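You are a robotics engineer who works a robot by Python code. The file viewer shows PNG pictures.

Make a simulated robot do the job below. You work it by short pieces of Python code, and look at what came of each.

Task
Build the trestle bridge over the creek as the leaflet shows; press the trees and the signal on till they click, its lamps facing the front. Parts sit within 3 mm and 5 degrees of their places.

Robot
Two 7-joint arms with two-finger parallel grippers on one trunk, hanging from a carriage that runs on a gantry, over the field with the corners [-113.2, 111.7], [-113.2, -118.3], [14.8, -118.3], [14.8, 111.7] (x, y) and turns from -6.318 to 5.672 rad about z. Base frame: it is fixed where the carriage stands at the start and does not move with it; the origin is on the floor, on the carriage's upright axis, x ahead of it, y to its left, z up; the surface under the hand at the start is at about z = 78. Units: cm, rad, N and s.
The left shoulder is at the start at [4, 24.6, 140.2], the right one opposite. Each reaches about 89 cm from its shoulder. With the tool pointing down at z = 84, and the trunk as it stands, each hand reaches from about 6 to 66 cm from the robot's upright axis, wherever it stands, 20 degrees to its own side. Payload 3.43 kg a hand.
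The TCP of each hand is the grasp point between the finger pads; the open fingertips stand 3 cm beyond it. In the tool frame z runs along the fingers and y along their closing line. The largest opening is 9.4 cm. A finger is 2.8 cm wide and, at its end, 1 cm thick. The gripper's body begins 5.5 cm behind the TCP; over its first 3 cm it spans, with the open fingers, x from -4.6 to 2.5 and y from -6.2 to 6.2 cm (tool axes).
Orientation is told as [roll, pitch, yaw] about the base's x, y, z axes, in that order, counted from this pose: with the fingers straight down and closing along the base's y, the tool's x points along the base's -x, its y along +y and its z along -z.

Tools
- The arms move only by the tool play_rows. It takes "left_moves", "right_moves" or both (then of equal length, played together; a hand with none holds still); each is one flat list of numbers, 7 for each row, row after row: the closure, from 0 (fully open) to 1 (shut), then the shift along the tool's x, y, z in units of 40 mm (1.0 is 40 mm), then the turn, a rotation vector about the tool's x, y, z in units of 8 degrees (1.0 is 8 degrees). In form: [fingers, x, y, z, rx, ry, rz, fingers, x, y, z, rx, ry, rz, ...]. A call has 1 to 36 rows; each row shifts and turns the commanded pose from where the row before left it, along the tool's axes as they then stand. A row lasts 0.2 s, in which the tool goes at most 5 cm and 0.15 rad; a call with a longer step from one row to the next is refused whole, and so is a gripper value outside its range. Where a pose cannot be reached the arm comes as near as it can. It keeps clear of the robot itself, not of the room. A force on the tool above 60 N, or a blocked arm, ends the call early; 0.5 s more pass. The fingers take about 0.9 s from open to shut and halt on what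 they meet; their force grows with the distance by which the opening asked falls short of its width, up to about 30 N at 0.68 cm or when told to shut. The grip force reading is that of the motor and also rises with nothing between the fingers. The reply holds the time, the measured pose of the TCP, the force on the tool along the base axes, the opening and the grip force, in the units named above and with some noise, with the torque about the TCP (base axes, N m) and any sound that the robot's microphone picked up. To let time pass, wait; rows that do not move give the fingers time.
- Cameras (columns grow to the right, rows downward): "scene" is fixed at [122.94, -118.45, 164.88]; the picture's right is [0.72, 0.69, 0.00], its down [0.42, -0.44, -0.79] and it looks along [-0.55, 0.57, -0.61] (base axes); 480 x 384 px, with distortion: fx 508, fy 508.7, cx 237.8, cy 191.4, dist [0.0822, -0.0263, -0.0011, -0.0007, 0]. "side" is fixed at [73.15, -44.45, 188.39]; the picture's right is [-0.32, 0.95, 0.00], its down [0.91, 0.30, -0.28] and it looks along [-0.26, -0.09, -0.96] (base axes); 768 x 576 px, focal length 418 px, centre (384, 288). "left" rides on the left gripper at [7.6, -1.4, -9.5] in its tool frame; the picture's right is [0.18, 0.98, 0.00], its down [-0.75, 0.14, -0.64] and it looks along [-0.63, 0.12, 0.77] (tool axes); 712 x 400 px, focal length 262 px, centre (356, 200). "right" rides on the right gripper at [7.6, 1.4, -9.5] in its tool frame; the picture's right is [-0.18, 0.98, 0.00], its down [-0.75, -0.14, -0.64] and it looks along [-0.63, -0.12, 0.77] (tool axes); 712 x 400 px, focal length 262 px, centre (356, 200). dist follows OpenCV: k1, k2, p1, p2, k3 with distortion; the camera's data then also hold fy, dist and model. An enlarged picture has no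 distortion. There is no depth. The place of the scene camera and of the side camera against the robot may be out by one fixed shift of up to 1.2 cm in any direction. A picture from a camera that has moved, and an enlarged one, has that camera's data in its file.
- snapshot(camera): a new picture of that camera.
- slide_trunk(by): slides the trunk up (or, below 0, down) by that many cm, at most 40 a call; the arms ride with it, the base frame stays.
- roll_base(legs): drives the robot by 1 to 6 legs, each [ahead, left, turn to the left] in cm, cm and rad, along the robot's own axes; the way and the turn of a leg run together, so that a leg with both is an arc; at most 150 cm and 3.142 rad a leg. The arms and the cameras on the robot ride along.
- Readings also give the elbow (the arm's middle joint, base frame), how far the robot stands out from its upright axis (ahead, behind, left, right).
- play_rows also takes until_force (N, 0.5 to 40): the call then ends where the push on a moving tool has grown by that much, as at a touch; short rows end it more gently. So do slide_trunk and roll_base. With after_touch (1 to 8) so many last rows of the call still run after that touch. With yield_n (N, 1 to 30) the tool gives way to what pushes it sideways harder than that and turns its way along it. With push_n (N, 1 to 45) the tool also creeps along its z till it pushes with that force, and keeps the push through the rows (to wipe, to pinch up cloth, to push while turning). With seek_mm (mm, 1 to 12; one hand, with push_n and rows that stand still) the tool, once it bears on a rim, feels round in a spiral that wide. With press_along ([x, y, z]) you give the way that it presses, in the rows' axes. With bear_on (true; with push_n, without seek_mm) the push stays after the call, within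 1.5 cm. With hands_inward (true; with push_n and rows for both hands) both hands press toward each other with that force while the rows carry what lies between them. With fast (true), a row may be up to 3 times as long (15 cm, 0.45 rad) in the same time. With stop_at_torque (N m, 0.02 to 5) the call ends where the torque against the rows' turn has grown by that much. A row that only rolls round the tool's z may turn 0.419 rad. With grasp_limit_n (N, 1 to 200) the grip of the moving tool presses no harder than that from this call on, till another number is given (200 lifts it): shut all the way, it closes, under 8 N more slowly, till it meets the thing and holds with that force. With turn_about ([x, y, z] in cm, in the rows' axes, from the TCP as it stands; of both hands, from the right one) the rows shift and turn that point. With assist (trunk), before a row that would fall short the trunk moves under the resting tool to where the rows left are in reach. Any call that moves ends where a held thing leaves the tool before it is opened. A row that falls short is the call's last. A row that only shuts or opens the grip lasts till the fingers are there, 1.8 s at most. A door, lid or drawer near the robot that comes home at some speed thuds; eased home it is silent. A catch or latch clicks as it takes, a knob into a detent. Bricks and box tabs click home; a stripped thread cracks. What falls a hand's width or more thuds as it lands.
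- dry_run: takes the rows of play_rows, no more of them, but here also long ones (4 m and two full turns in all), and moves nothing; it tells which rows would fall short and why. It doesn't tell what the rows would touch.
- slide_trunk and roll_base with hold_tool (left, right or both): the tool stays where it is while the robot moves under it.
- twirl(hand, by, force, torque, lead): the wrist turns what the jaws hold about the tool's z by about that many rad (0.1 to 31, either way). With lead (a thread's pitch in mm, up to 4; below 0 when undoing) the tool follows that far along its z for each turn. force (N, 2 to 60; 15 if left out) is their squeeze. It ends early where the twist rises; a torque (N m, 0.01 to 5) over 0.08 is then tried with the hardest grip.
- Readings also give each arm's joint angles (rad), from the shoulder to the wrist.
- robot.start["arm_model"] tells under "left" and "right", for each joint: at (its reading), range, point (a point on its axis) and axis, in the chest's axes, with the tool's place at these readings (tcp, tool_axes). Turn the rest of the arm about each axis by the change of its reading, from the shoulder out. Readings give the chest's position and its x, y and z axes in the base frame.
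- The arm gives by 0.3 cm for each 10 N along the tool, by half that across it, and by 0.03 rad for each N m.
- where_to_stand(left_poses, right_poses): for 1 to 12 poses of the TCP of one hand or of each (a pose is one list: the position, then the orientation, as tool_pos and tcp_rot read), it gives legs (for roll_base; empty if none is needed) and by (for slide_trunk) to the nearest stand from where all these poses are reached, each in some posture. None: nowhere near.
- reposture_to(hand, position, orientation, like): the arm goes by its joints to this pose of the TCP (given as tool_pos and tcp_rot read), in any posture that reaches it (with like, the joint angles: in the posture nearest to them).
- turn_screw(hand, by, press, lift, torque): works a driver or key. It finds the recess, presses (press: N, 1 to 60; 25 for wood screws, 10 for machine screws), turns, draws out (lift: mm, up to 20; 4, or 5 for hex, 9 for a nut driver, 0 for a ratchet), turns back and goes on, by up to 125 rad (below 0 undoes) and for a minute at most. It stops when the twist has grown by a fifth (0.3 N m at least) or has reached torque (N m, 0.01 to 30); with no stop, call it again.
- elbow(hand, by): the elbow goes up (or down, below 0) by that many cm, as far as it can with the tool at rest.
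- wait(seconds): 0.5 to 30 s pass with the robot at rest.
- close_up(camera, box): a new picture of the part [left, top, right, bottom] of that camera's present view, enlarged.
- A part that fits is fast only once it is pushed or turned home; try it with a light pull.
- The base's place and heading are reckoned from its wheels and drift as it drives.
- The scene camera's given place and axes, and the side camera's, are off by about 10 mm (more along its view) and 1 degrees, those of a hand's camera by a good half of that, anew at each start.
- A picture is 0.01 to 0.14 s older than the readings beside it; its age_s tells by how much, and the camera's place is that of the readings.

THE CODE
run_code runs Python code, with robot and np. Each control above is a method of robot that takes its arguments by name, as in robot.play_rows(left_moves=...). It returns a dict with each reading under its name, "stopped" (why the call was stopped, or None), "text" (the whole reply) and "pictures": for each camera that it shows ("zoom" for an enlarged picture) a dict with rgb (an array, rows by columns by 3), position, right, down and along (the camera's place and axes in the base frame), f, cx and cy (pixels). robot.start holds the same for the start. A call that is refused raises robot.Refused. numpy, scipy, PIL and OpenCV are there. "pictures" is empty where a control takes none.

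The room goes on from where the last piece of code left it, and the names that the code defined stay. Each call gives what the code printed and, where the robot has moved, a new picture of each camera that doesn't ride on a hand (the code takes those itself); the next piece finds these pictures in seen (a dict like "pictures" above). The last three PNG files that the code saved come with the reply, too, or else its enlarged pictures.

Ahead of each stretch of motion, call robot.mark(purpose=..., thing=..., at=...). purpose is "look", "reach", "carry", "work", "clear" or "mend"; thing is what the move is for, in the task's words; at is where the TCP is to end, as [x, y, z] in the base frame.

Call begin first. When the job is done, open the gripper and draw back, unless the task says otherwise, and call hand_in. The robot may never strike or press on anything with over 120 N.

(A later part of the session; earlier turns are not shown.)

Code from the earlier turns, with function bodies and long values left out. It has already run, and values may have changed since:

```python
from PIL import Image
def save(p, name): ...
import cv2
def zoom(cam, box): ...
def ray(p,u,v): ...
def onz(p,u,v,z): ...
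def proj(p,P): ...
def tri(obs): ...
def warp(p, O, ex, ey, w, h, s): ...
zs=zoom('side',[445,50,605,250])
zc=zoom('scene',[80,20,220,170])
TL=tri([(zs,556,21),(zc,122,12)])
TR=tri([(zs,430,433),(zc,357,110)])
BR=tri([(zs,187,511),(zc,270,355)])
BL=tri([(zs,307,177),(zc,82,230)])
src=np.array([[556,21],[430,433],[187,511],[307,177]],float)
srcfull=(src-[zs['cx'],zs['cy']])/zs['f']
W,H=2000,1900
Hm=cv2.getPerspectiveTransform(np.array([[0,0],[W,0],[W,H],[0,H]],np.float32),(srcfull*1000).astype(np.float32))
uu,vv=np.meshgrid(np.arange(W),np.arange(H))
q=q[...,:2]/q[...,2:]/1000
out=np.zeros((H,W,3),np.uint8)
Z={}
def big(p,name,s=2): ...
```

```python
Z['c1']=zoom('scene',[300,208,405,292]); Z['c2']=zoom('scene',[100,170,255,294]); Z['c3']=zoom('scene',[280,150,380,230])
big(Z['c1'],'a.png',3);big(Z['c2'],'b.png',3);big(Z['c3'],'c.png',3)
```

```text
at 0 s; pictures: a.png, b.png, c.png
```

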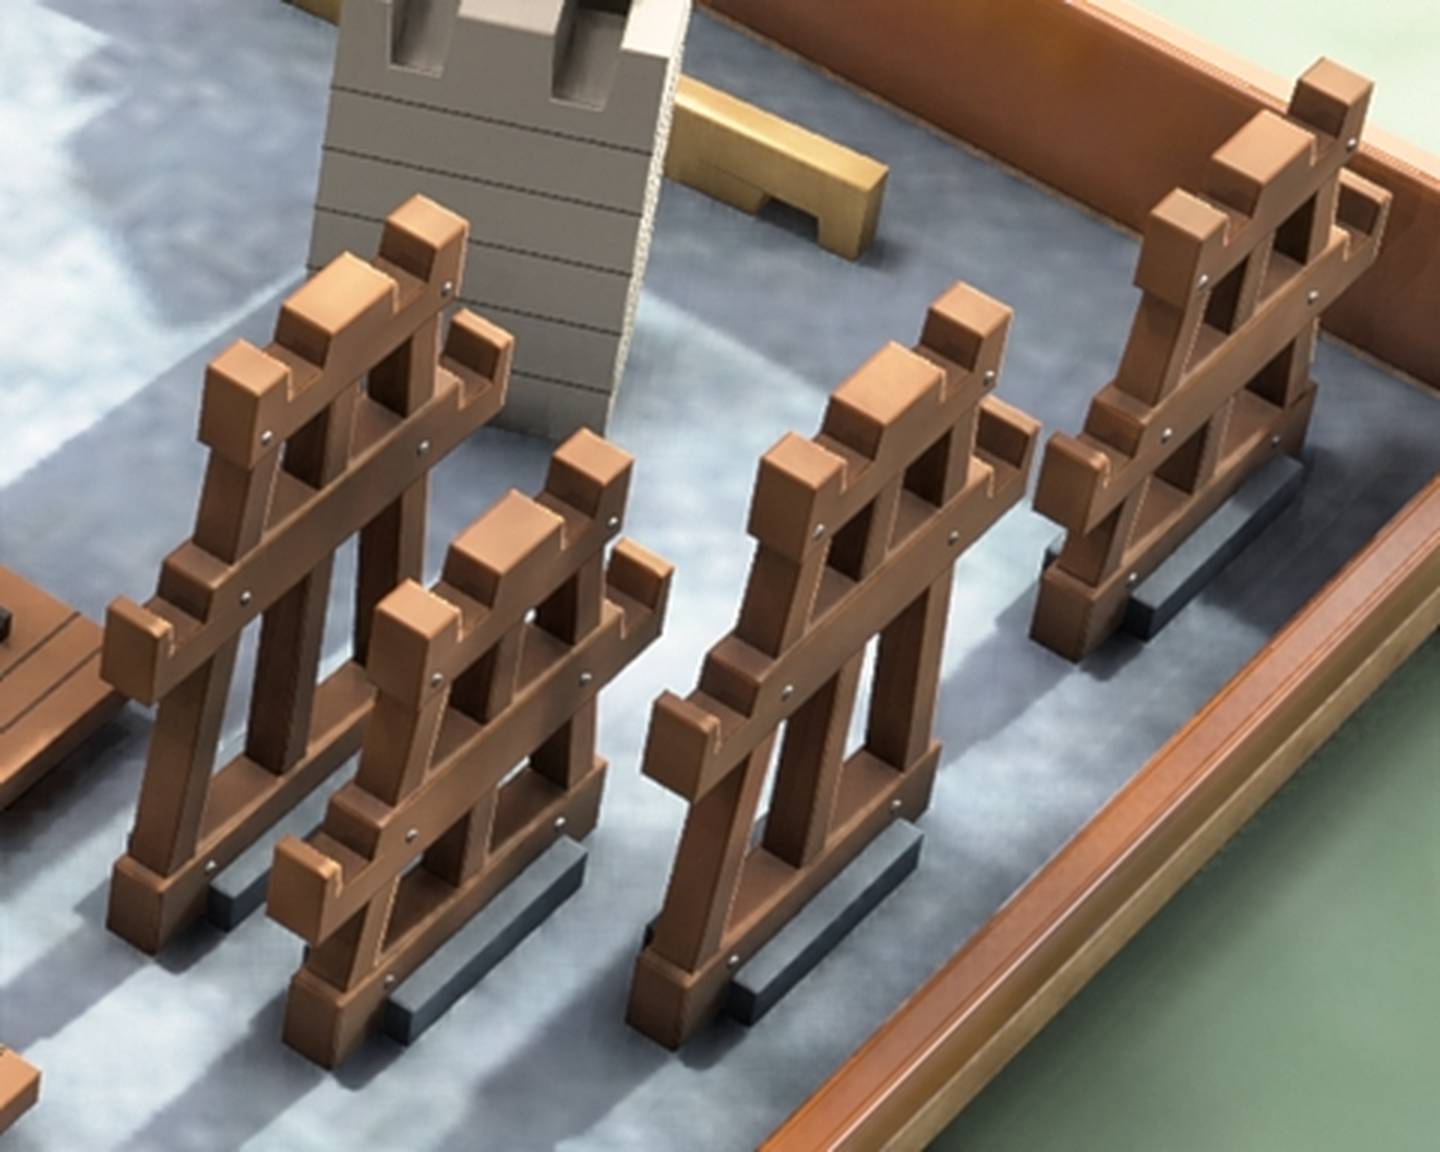

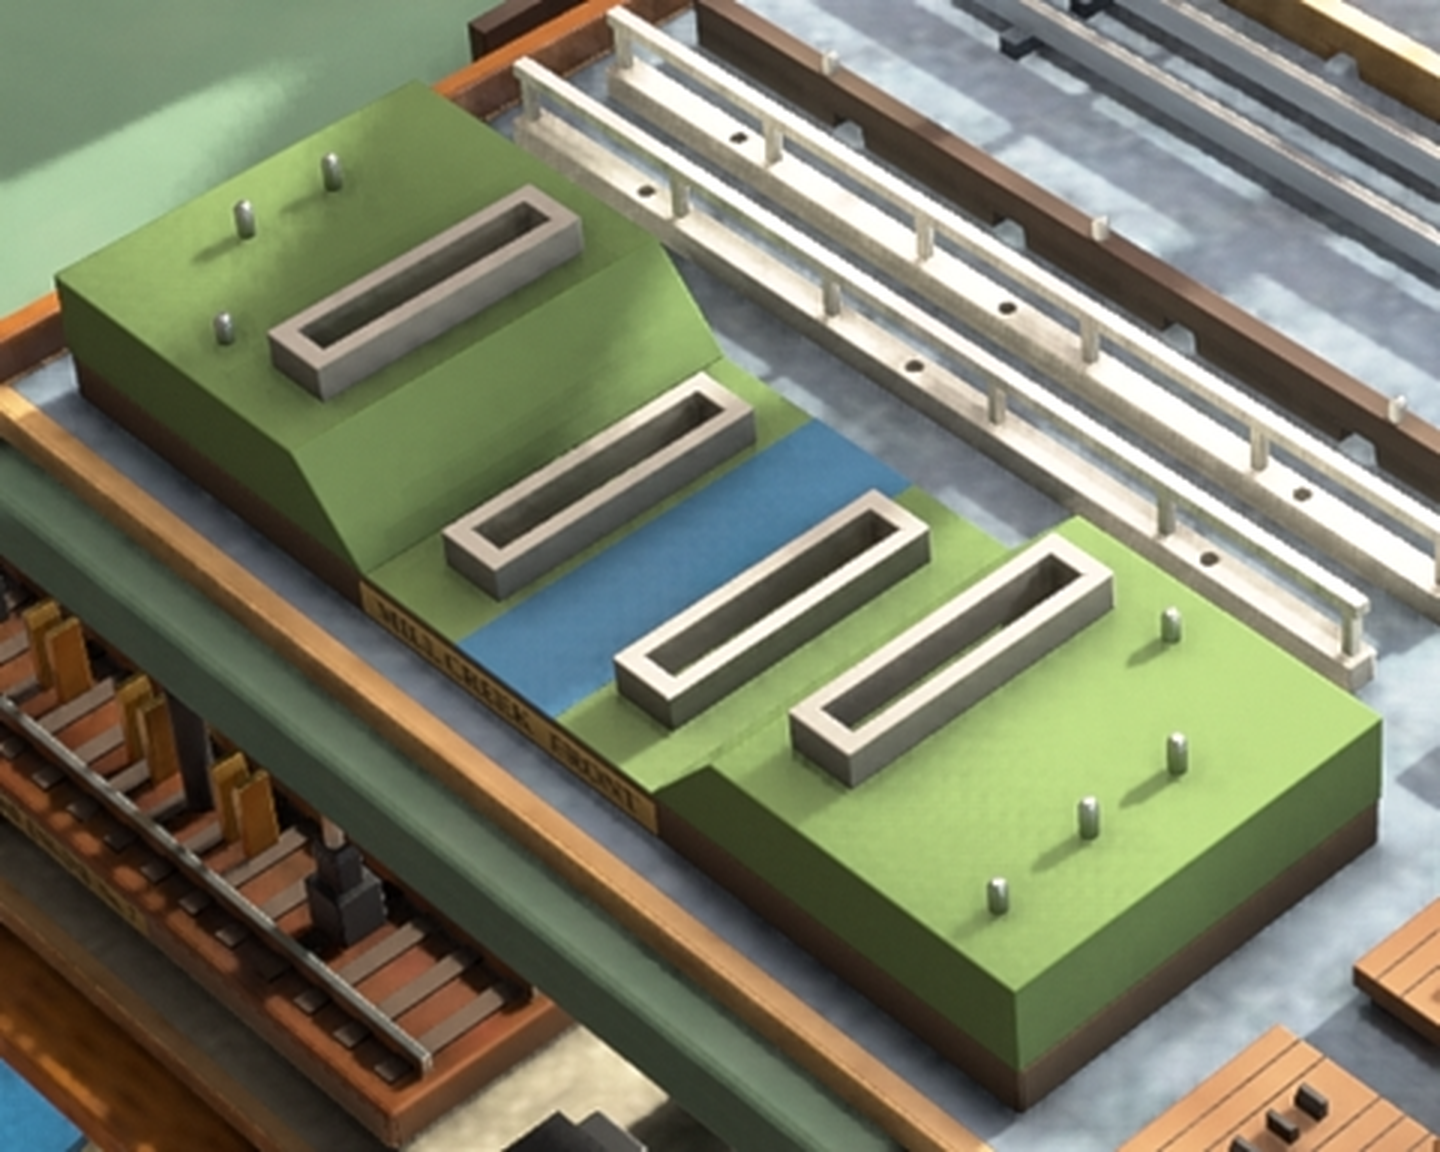

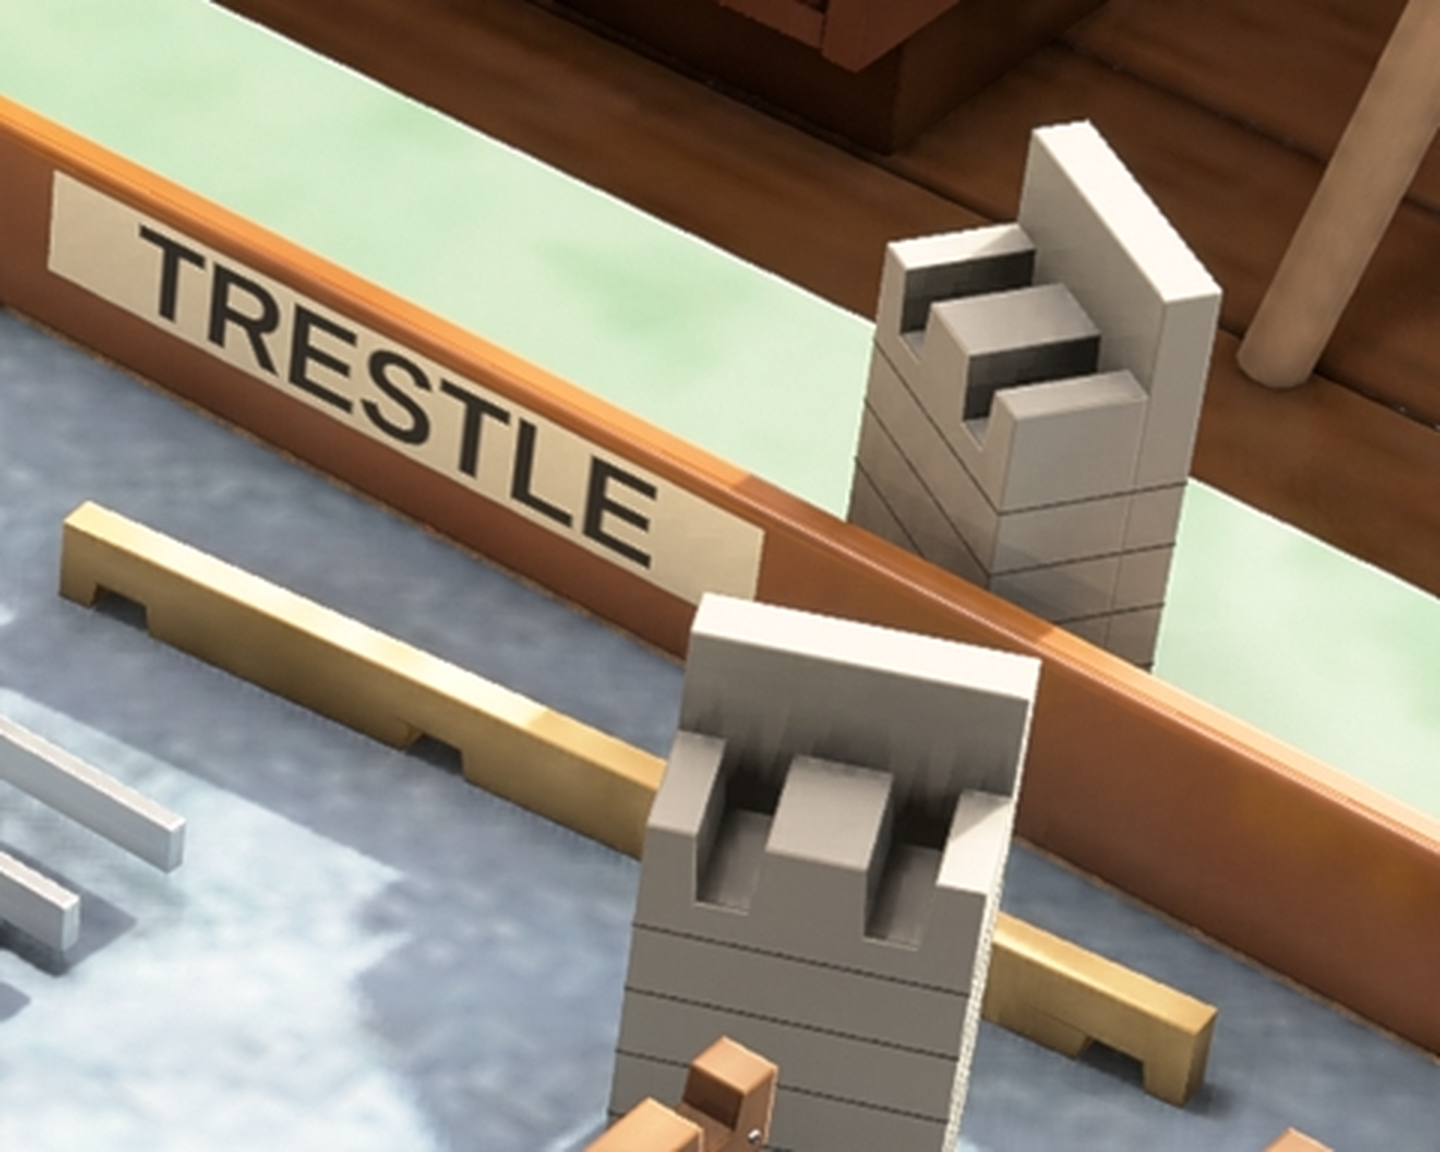

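```python
Z['c4']=zoom('scene',[200,115,290,187]); Z['c5']=zoom('scene',[210,228,335,328]); Z['c6']=zoom('scene',[140,125,300,253])
big(Z['c4'],'a.png',3);big(Z['c5'],'b.png',3);big(Z['c6'],'c.png',3)
```

```text
at 0 s; pictures: a.png, b.png, c.png
```

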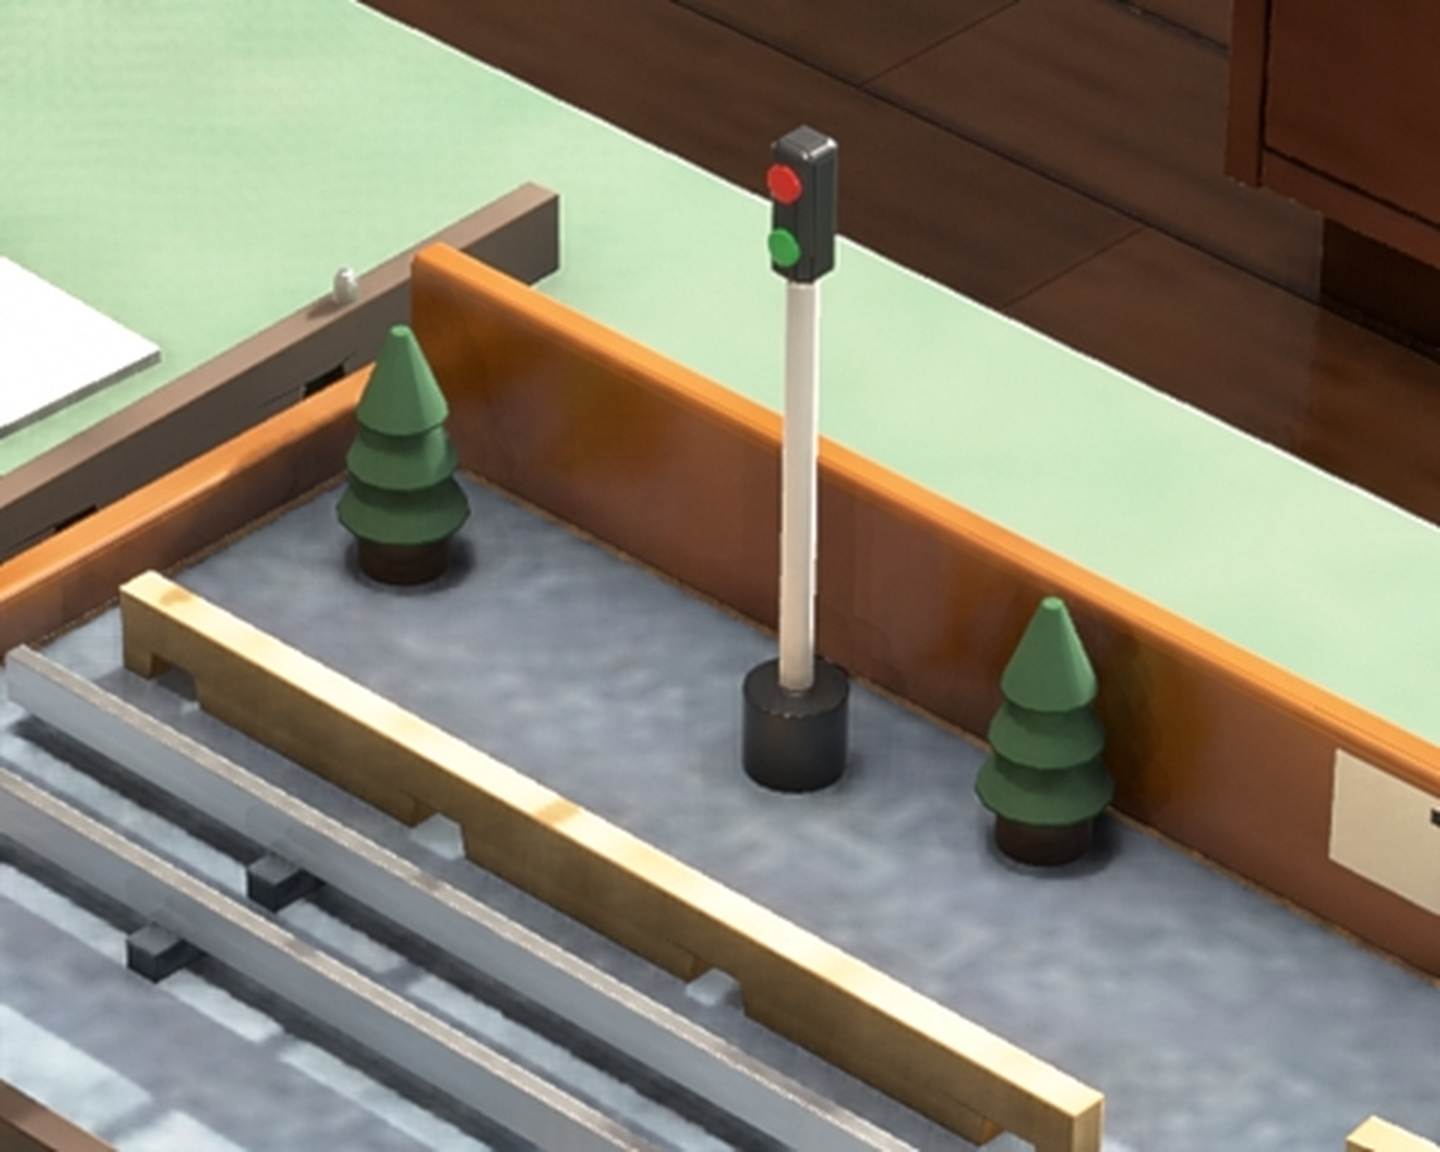

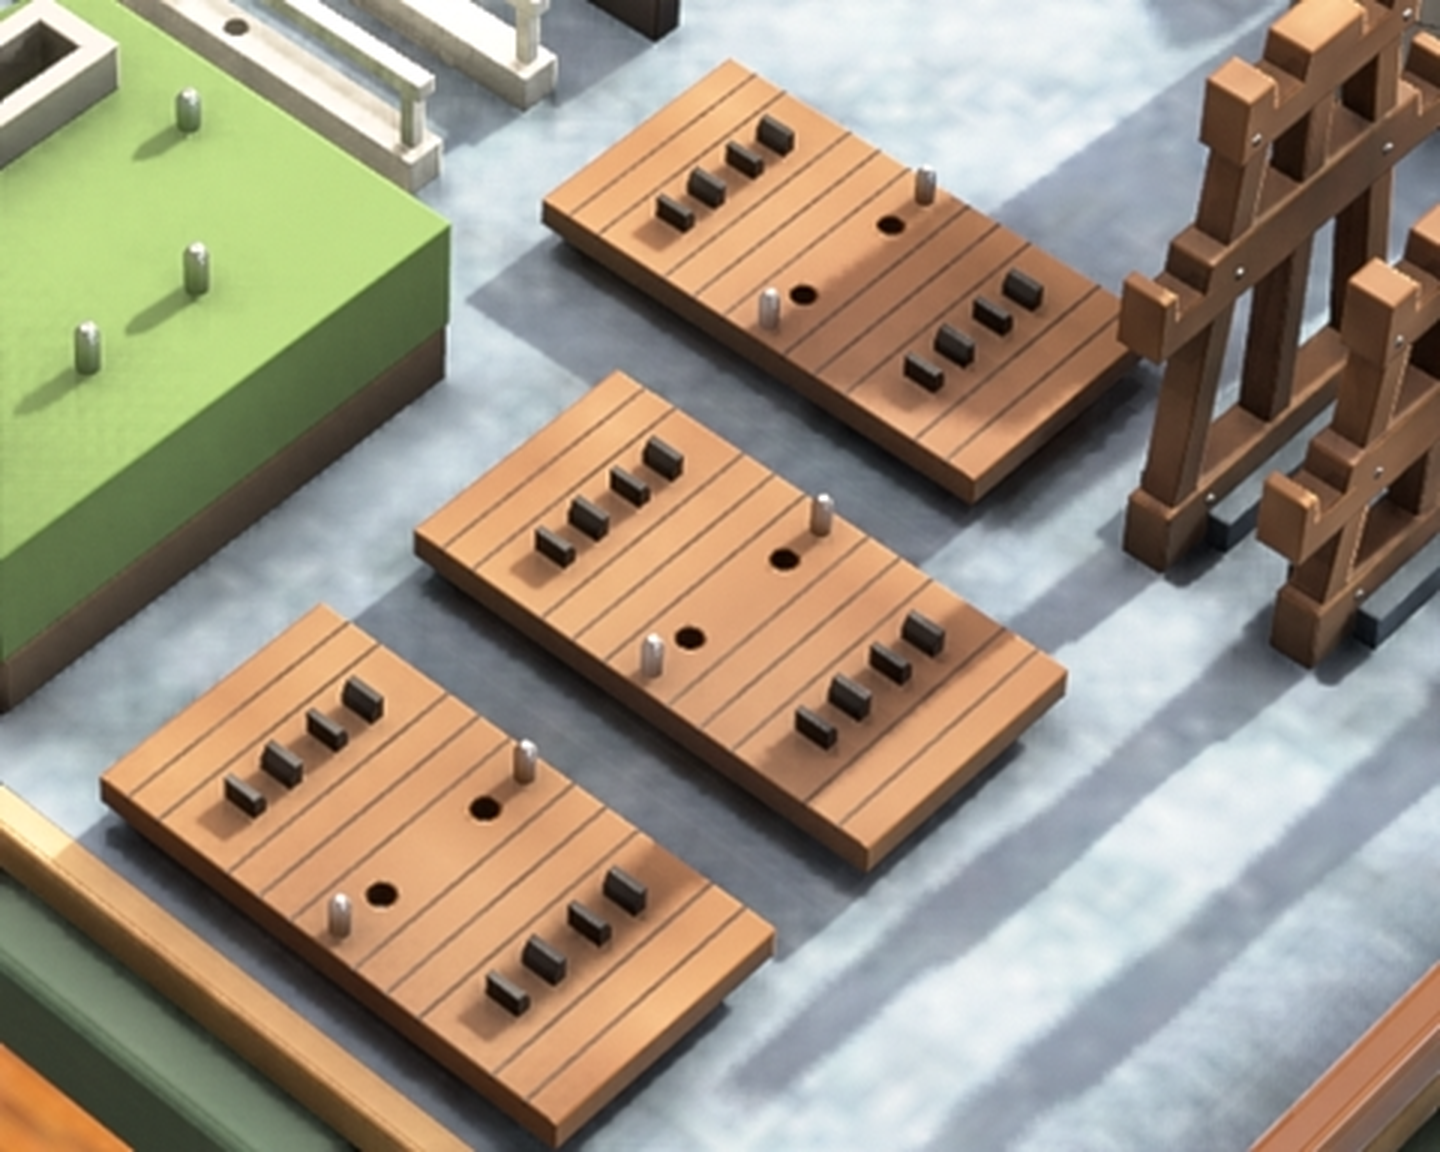

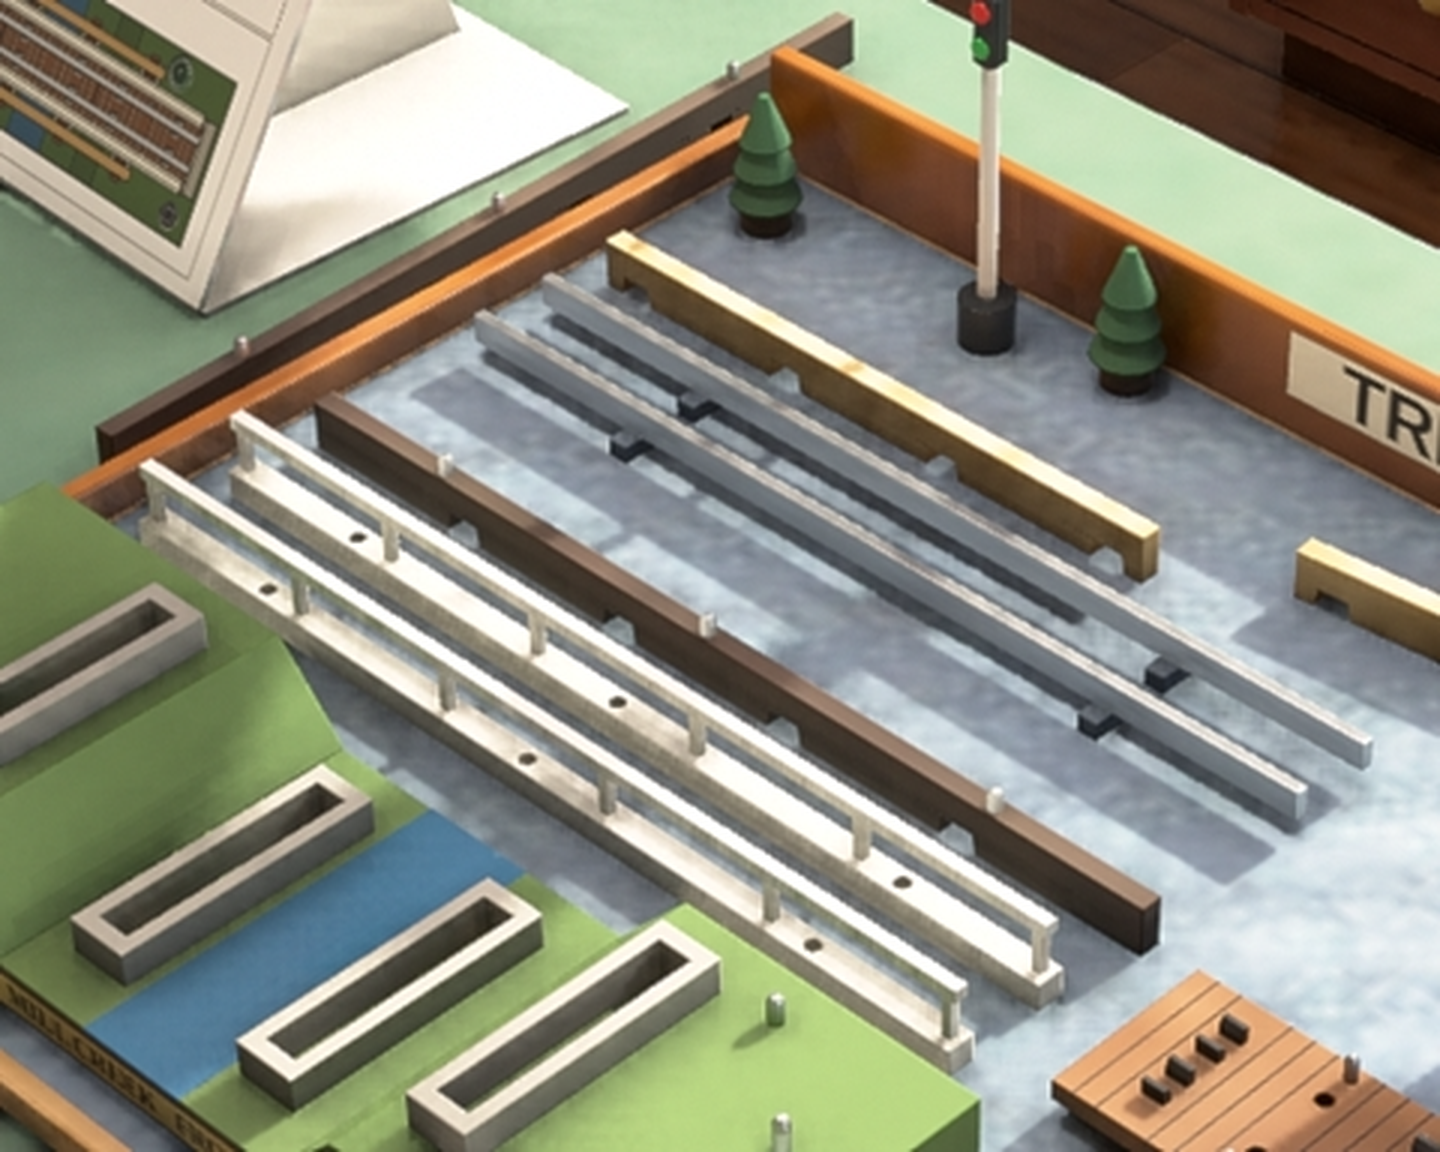

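```python
Z['r1']=zoom('right',[225,0,439,120]); Z['r2']=zoom('right',[260,120,474,262]); Z['r3']=zoom('right',[450,0,712,147])
big(Z['r1'],'a.png',2);big(Z['r2'],'b.png',2);big(Z['r3'],'c.png',2)
```

```text
at 0 s; pictures: a.png, b.png, c.png
```

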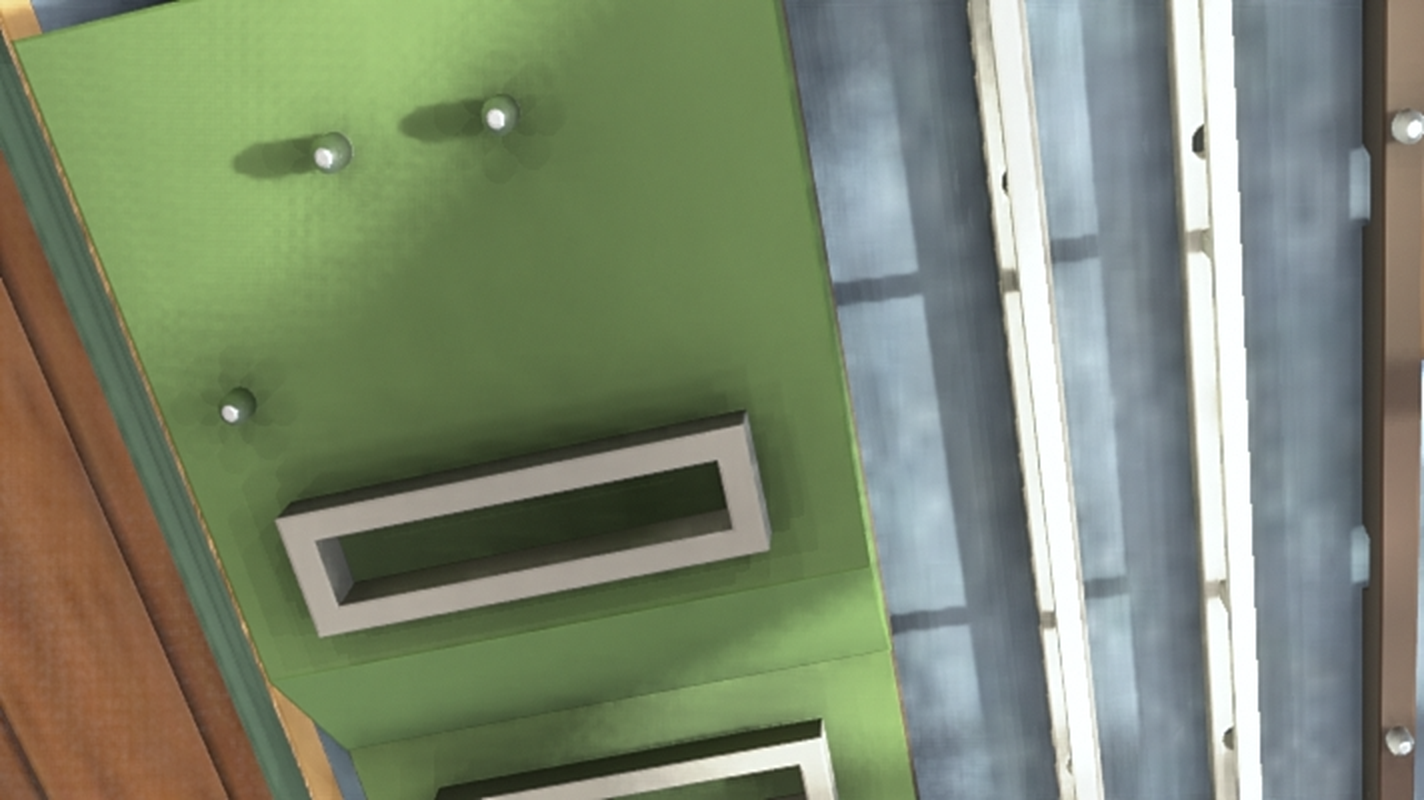

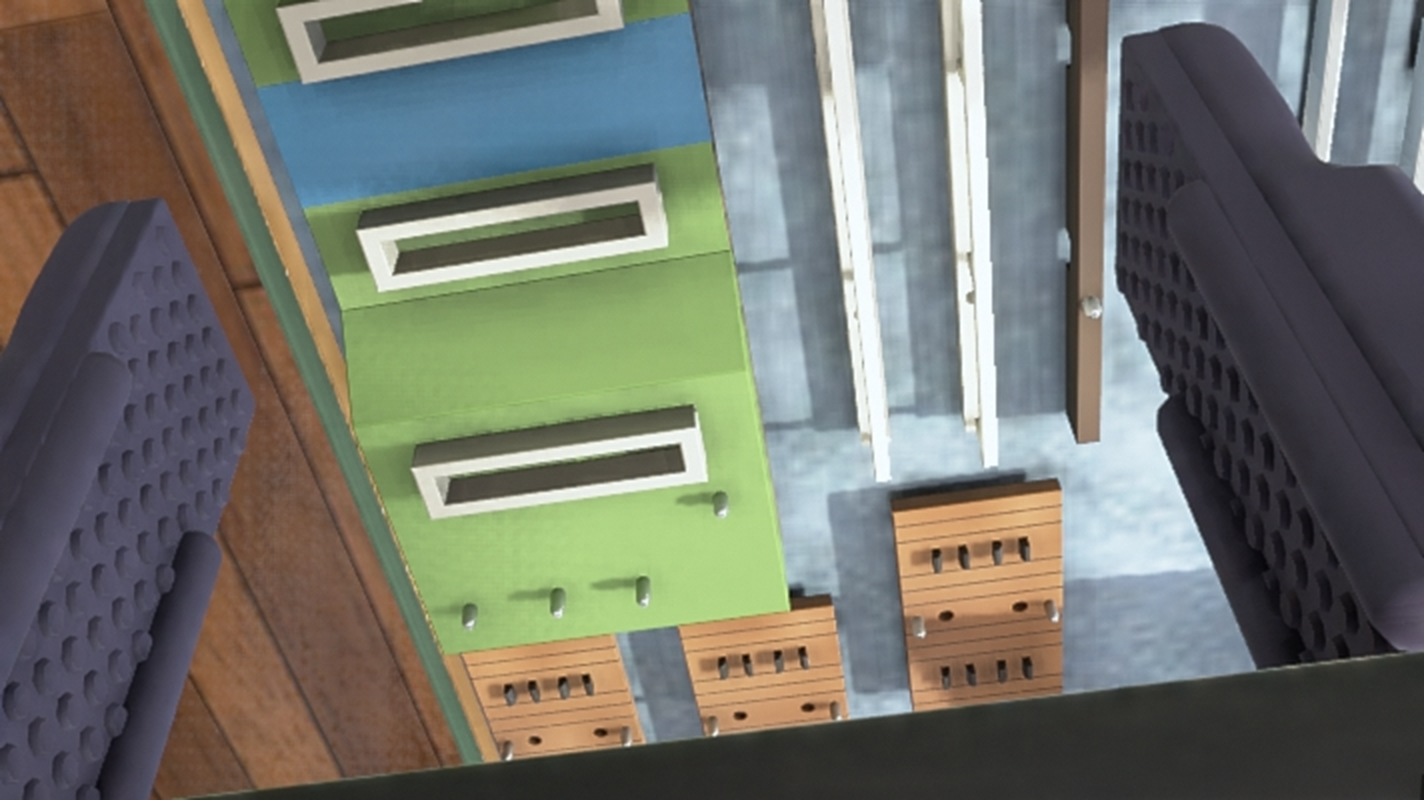

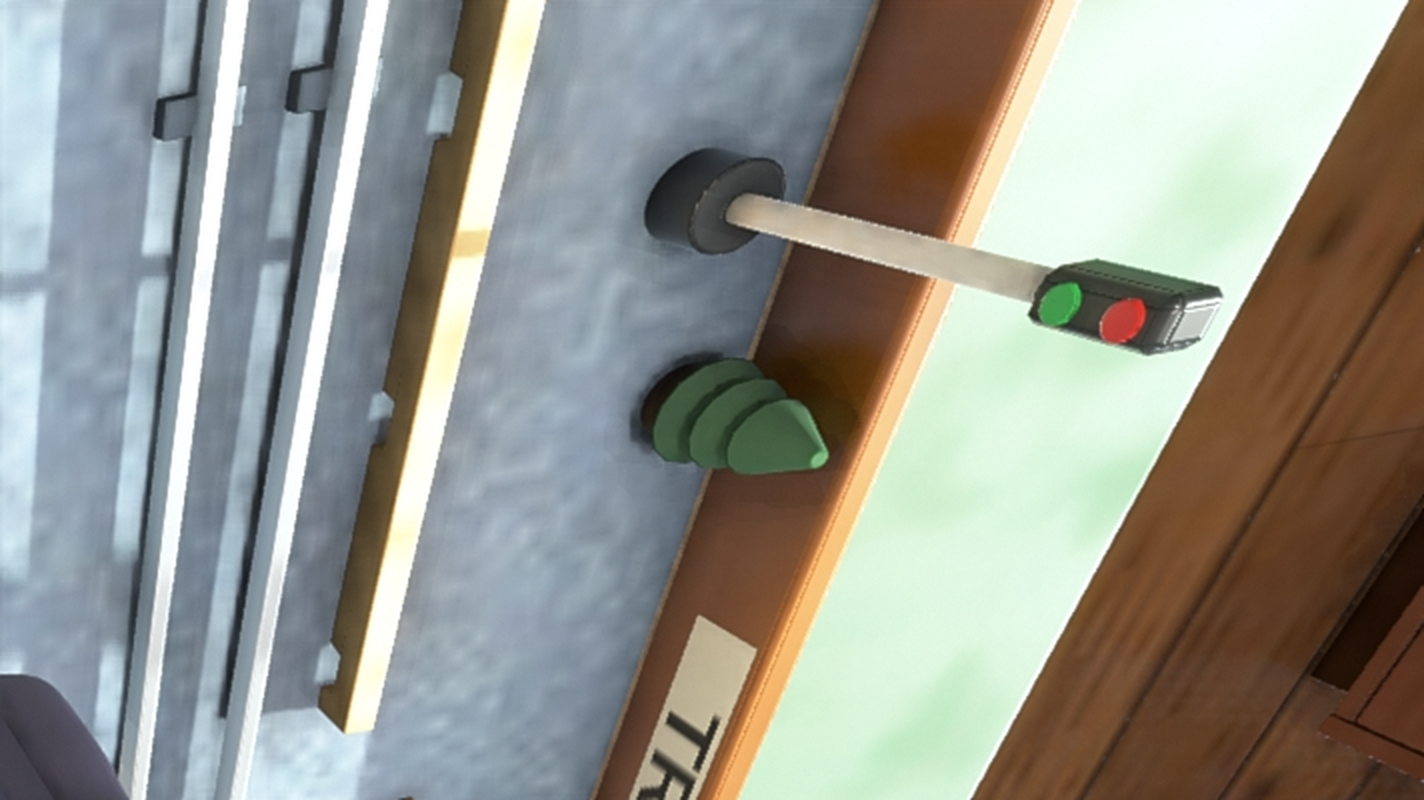

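```python
L0=robot.snapshot(camera='left')['pictures']['left']; big(L0,'a.png',2)
Z['g1']=zoom('side',[590,220,768,420]); big(Z['g1'],'b.png',1.5)
Z['g2']=zoom('scene',[100,0,220,120]); big(Z['g2'],'c.png',2)
```

```text
at 0 s; pictures: a.png, b.png, c.png
```

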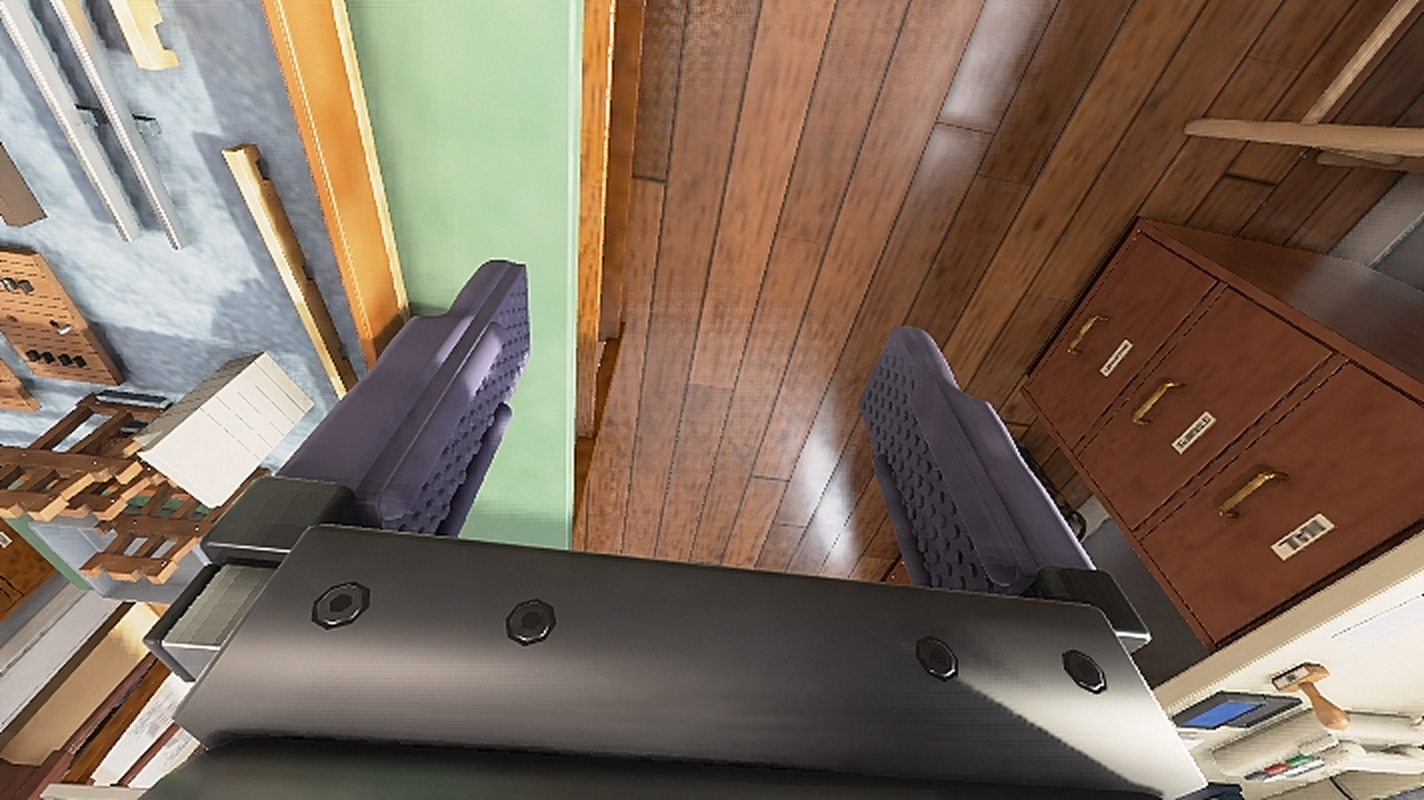

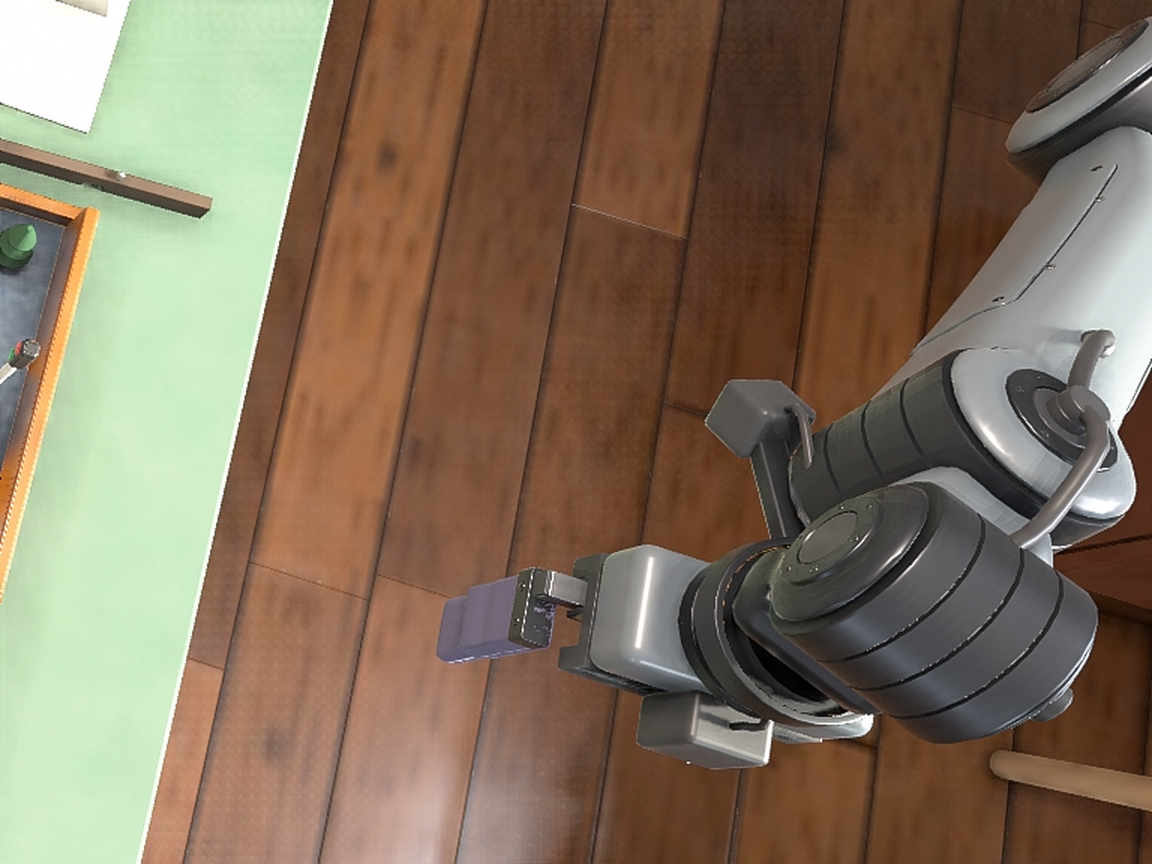

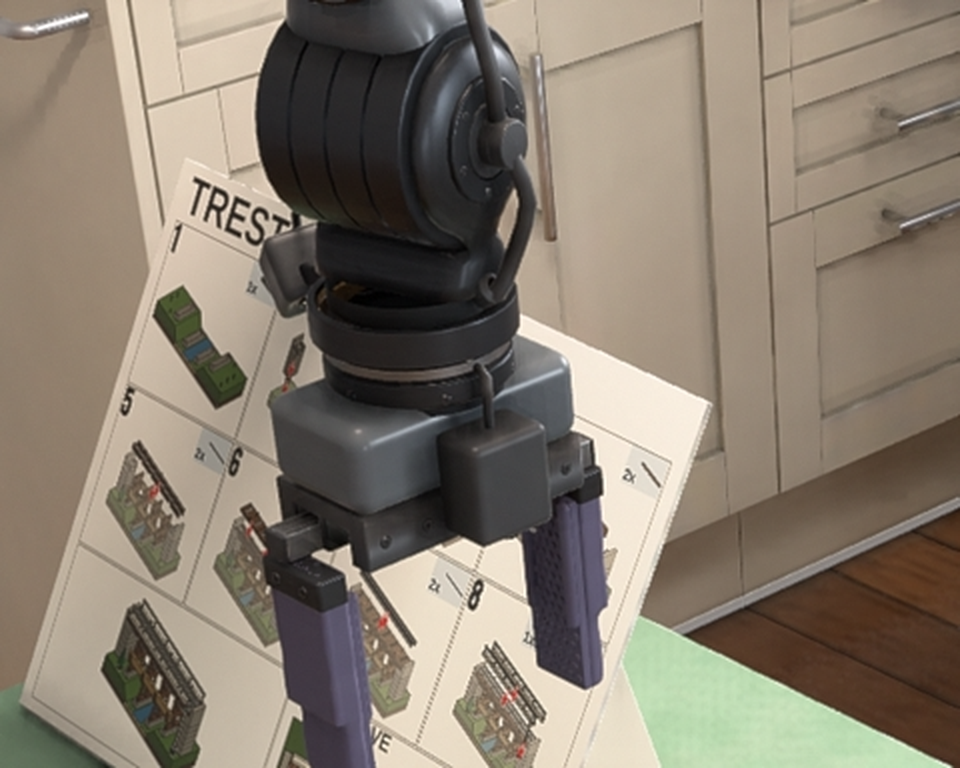

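```python
from scipy.ndimage import map_coordinates, gaussian_filter
from scipy.spatial.transform import Rotation as Rot
from scipy.optimize import least_squares
from PIL import ImageDraw
np.set_printoptions(precision=3,suppress=True,linewidth=160)
# convention: continuous pixel coords with pixel edges at integers
def samp(p,uv):
    if '_g' not in p: p['_g']=gaussian_filter(np.asarray(p['rgb']).astype(np.float32),(0.6,0.6,0))
    g=p['_g']; return np.stack([map_coordinates(g[...,c],[uv[...,1]-.5,uv[...,0]-.5],order=1,mode='nearest') for c in range(3)],-1)
def fit_edge(p,a,b,w=2.5,m=0.12):
    a=np.array(a,float);b=np.array(b,float);L=np.linalg.norm(b-a);t=(b-a)/L;n=np.array([-t[1],t[0]])
    ns=int(max(6,min(60,L/1.5))); s=np.linspace(m*L,(1-m)*L,ns); o=np.arange(-w-1,w+1.01,0.25)
    uv=a+s[:,None,None]*t+o[None,:,None]*n
    I=samp(p,uv); G=np.linalg.norm(I[:,4:]-I[:,:-4],axis=-1); oo=o[2:-2]
    # best line by search
    best=None
    cand=np.arange(-w,w+.01,0.125)
    f=(s-s[0])/(s[-1]-s[0])
    D=cand[:,None,None]*(1-f)+cand[None,:,None]*f
    idx=(D-oo[0])/0.25; i0=np.clip(np.floor(idx).astype(int),0,G.shape[1]-2); fr=idx-i0
    r=np.arange(ns); S=np.sqrt(G[r,i0]*(1-fr)+G[r,i0+1]*fr).mean(-1)
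    S=S-0.01*S.max()*((cand[:,None]/w)**2+(cand[None,:]/w)**2)
    i,j=np.unravel_index(S.argmax(),S.shape)
    return a+s[0]*t+cand[i]*n, a+s[-1]*t+cand[j]*n
def isect(l1,l2):
    h=lambda l:np.cross([*l[0],1],[*l[1],1]); x=np.cross(h(l1),h(l2)); return x[:2]/x[2]
def rpoly(p,pts,s=1,w=2.0):
    pts=np.array(pts,float)/s; n=len(pts)
    Ls=[fit_edge(p,pts[i],pts[(i+1)%n],w) for i in range(n)]
    return np.array([isect(Ls[i-1],Ls[i]) for i in range(n)])
OBS=[]  # (picture key, point name, uv, sigma)
def addpoly(k,name,pts,s,w=2.0,sig=0.5):
    q=rpoly(Z[k],pts,s,w); d=np.abs(q-np.array(pts)/s).max()
    for i,uv in enumerate(q): OBS.append((k,f'{name}{i}',uv,sig))
    return d
def addpt(k,name,uv,s,sig=1.0): OBS.append((k,name,np.array(uv,float)/s,sig))
ds=[addpoly('s1','S1o',[(702,369),(1012,464),(987,537),(673,439)],2),
addpoly('s1','S1i',[(714,391),(986,474),(973,515),(699,430)],2),
addpoly('s1','S2o',[(623,631),(931,731),(906,801),(594,701)],2),
addpoly('s1','S2i',[(637,654),(905,740),(891,780),(621,692)],2),
addpoly('s2','S3o',[(630,96),(942,197),(916,277),(600,169)],2),
addpoly('s2','S3i',[(644,119),(915,208),(900,251),(628,160)],2),
addpoly('s2','S4o',[(521,316),(850,424),(822,507),(491,394)],2),
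addpoly('s2','S4i',[(536,340),(821,433),(806,478),(520,384)],2),
addpoly('c2','S1o',[(268,334),(529,184),(582,220),(321,367)],3,1.5),
addpoly('c2','S2o',[(443,534),(705,372),(754,409),(497,571)],3,1.5),
addpoly('c2','S3o',[(613,660),(876,489),(930,528),(670,699)],3,1.5),
addpoly('c2','S4o',[(789,711),(1057,533),(1113,574),(850,756)],3,1.5),
addpoly('c2','S1i',[(296,333),(525,200),(554,219),(324,351)],3,1.5),
addpoly('c2','S2i',[(472,532),(701,389),(729,409),(501,551)],3,1.5),
addpoly('c2','S3i',[(643,656),(872,506),(902,526),(672,678)],3,1.5),
addpoly('c2','S4i',[(819,709),(1053,551),(1084,573),(851,733)],3,1.5),
addpoly('r1','S1o',[(276,518),(748,423),(770,549),(320,637)],2),
addpoly('r1','S1i',[(316,541),(718,461),(732,529),(340,605)],2),
addpoly('r2','S3o',[(358,231),(657,183),(668,245),(378,291)],2),
addpoly('r2','S4o',[(412,466),(697,426),(707,480),(432,518)],2),
addpoly('s6','D1',[(330,199),(602,294),(398,841),(121,742)],2),
addpoly('s6','D2',[(715,335),(989,430),(797,987),(515,886)],2),
addpoly('s6','D3',[(1177,264),(1450,357),(1272,910),(993,811)],2),
addpoly('c5','D1',[(100,779),(322,603),(775,937),(555,1128)],3,1.5),
addpoly('c5','D2',[(414,532),(617,370),(1067,675),(866,851)],3,1.5),
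addpoly('c5','D3',[(542,205),(730,58),(1160,328),(974,484)],3,1.5),
addpoly('s5','A1w',[(368,478),(425,474),(470,802),(411,808)],2),
addpoly('c3','A1w',[(692,632),(704,593),(1040,659),(1034,702)],3,1.5),
addpoly('s5','A2w',[(1372,531),(1415,577),(1197,787),(1153,739)],2),
addpoly('c3','A2w',[(1033,129),(1087,121),(1221,293),(1165,304)],3,1.5),
]
print(np.array(ds))
for nm,a,b in [('T1',(1040,460),(400,329)),('T2',(959,1000),(1051,602)),('SG',(1041,722),(805,141))]:
    addpt('s3',nm,a,2); addpt('c4',nm,b,3)
addpt('r3','T2',(820,459),2,2); addpt('r3','SG',(1200,320),2,2)
# rough triangulation
names=sorted(set(o[1] for o in OBS))
for n in names:
    ob=[(Z[k],*uv) for k,m,uv,s in OBS if m==n]
    if len(ob)>1 and n[-1] in '012G': print(n,*tri(ob))
# reading noise
ps=np.array([robot.snapshot(camera='right')['pictures']['right']['position'] for i in range(6)]); print(ps)
r=robot.snapshot(camera='right'); print(r.keys()); print(r['text'])
```

```text
[1.668 0.844 1.987 0.672 2.23  0.751 1.842 0.866 1.175 1.061 0.776 1.048 0.81  1.274 0.921 0.65  2.292 0.834 1.366 1.821 2.079 1.179 1.358 1.898 1.587 1.875
 1.508 0.556 1.1   0.967]
A1w0 [ 73.047 -34.017  90.986] [array([-10. , -32.6]), array([24.4,  1.1])]
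A1w1 [ 72.586 -33.004  90.999] [array([-10.1, -32.5]), array([24.2,  1. ])]
A1w2 [ 77.682 -30.65   91.055] [array([-10.4, -35. ]), array([25.4,  0.2])]
A2w0 [ 67.897 -15.973  89.88 ] [array([-12.7, -34.2]), array([23.3, -0.2])]
A2w1 [ 68.488 -15.024  89.891] [array([-12.8, -34.4]), array([23.2, -0.3])]
A2w2 [ 73.291 -17.986  89.882] [array([-12.3, -35.3]), array([24.1, -0.6])]
D10 [ 70.399 -68.187  81.131] [array([ -7.4, -23.6]), array([18.3,  3.4])]
D11 [ 70.347 -62.118  81.124] [array([ -7.8, -25.5]), array([19. ,  3.2])]
D12 [ 81.825 -62.152  81.138] [array([ -7.2, -28.8]), array([21.5,  2.7])]
D20 [ 70.35  -59.558  81.133] [array([ -7.7, -25.6]), array([18.8,  3. ])]
D21 [ 70.318 -53.504  81.125] [array([ -8. , -26.6]), array([18.8,  2.6])]
D22 [ 81.808 -53.549  81.203] [array([ -7.5, -30. ]), array([21.2,  2.1])]
D30 [ 65.885 -50.9    81.049] [array([ -8.1, -25.7]), array([17.8,  2.6])]
D31 [ 65.864 -44.901  81.075] [array([ -8.5, -26.8]), array([18. ,  2.3])]
D32 [ 77.387 -44.919  81.166] [array([ -8.2, -29.9]), array([20. ,  1.6])]
S1i0 [ 36.704 -65.293  85.028] [array([ -6.6, -15. ]), array([10.4,  3.3]), array([ 1.4, -0.2])]
S1i1 [ 36.714 -57.532  85.107] [array([ -9., -16.]), array([10.2,  3. ]), array([ 5.2, -1.2])]
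S1i2 [ 37.91  -57.53   85.098] [array([ -8.7, -16.4]), array([10.2,  3.2]), array([ 5.2, -0.6])]
S1o0 [ 36.209 -65.884  85.022] [array([ -6.6, -15. ]), array([10.8,  3.3]), array([ 0.7, -0.4])]
S1o1 [ 36.205 -56.864  85.09 ] [array([ -9.2, -16.1]), array([10.7,  3. ]), array([ 4.5, -1.9])]
S1o2 [ 38.398 -56.857  85.014] [array([ -9.3, -16.7]), array([10.6,  3.1]), array([ 5.4, -1.1])]
S2i0 [ 43.759 -65.237  82.282] [array([ -5.9, -15.4]), array([11.3,  3.2])]
S2i1 [ 43.693 -57.394  82.248] [array([ -6.1, -16.4]), array([11.6,  3. ])]
S2i2 [ 44.939 -57.394  82.296] [array([ -6.2, -16.8]), array([11.9,  3.1])]
S2o0 [ 43.239 -65.864  82.267] [array([ -6. , -15.6]), array([11.5,  3.3])]
S2o1 [ 43.165 -56.712  82.201] [array([ -6.4, -17.3]), array([12.1,  3.2])]
S2o2 [ 45.366 -56.715  82.175] [array([ -6.4, -17.3]), array([12.2,  3.1])]
S3i0 [ 50.812 -65.268  82.353] [array([ -5.9, -16. ]), array([11.9,  3. ])]
S3i1 [ 50.749 -57.421  82.333] [array([ -6.2, -17.3]), array([12.3,  2.9])]
S3i2 [ 51.969 -57.419  82.36 ] [array([ -6.3, -17.6]), array([12.6,  2.9])]
S3o0 [ 50.088 -65.911  82.073] [array([ -5. , -18.7]), array([10.5,  4.7]), array([3.1, 2.6])]
S3o1 [ 50.085 -56.863  82.103] [array([ -7.3, -19.9]), array([10.6,  4.5]), array([5., 2.])]
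S3o2 [ 52.295 -56.854  82.051] [array([ -8. , -20.5]), array([10.5,  4.7]), array([6., 2.])]
S4i0 [ 57.819 -65.301  85.172] [array([ -6.1, -17.1]), array([12.8,  3. ])]
S4i1 [ 57.788 -57.449  85.163] [array([ -6.2, -18.1]), array([12.9,  2.7])]
S4i2 [ 58.964 -57.45   85.151] [array([ -6.5, -19. ]), array([13.5,  2.7])]
S4o0 [ 57.062 -65.945  84.75 ] [array([ -3.9, -20.5]), array([10.5,  5.8]), array([3.5, 3.5])]
S4o1 [ 57.038 -56.85   84.773] [array([ -6.9, -21.8]), array([11. ,  5.3]), array([5.3, 2.7])]
S4o2 [ 59.274 -56.881  84.742] [array([ -7.3, -22.5]), array([10.7,  5.6]), array([6.3, 3. ])]
SG [ 39.727 -25.456  92.569] [array([-17.6, -16.5]), array([17.3, 10.6]), array([ 39.8, -10.4])]
T1 [ 29.475 -25.195  84.687] [array([ -7.1, -18.9]), array([19.1,  4.3])]
T2 [ 44.739 -24.111  84.497] [array([-17.3, -20.4]), array([18.1, 11.4]), array([26.7, -3.8])]
[[ 29.3  -53.52 118.92]
 [ 29.3  -53.52 118.92]
 [ 29.3  -53.52 118.92]
 [ 29.3  -53.52 118.92]
 [ 29.3  -53.52 118.92]
 [ 29.3  -53.52 118.92]]
dict_keys(['stopped', 'text', 'taken', 'pictures'])
taken
at 0 s; pictures: none, as the robot has not moved
```

```python
Z['r4']=zoom('right',[150,110,570,346]); big(Z['r4'],'a.png',2)
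Z['g3']=zoom('side',[345,165,445,245]); big(Z['g3'],'b.png',2)
Z['g4']=zoom('scene',[115,45,195,125]); big(Z['g4'],'c.png',3)
```

```text
at 0 s; pictures: a.png, b.png, c.png
```

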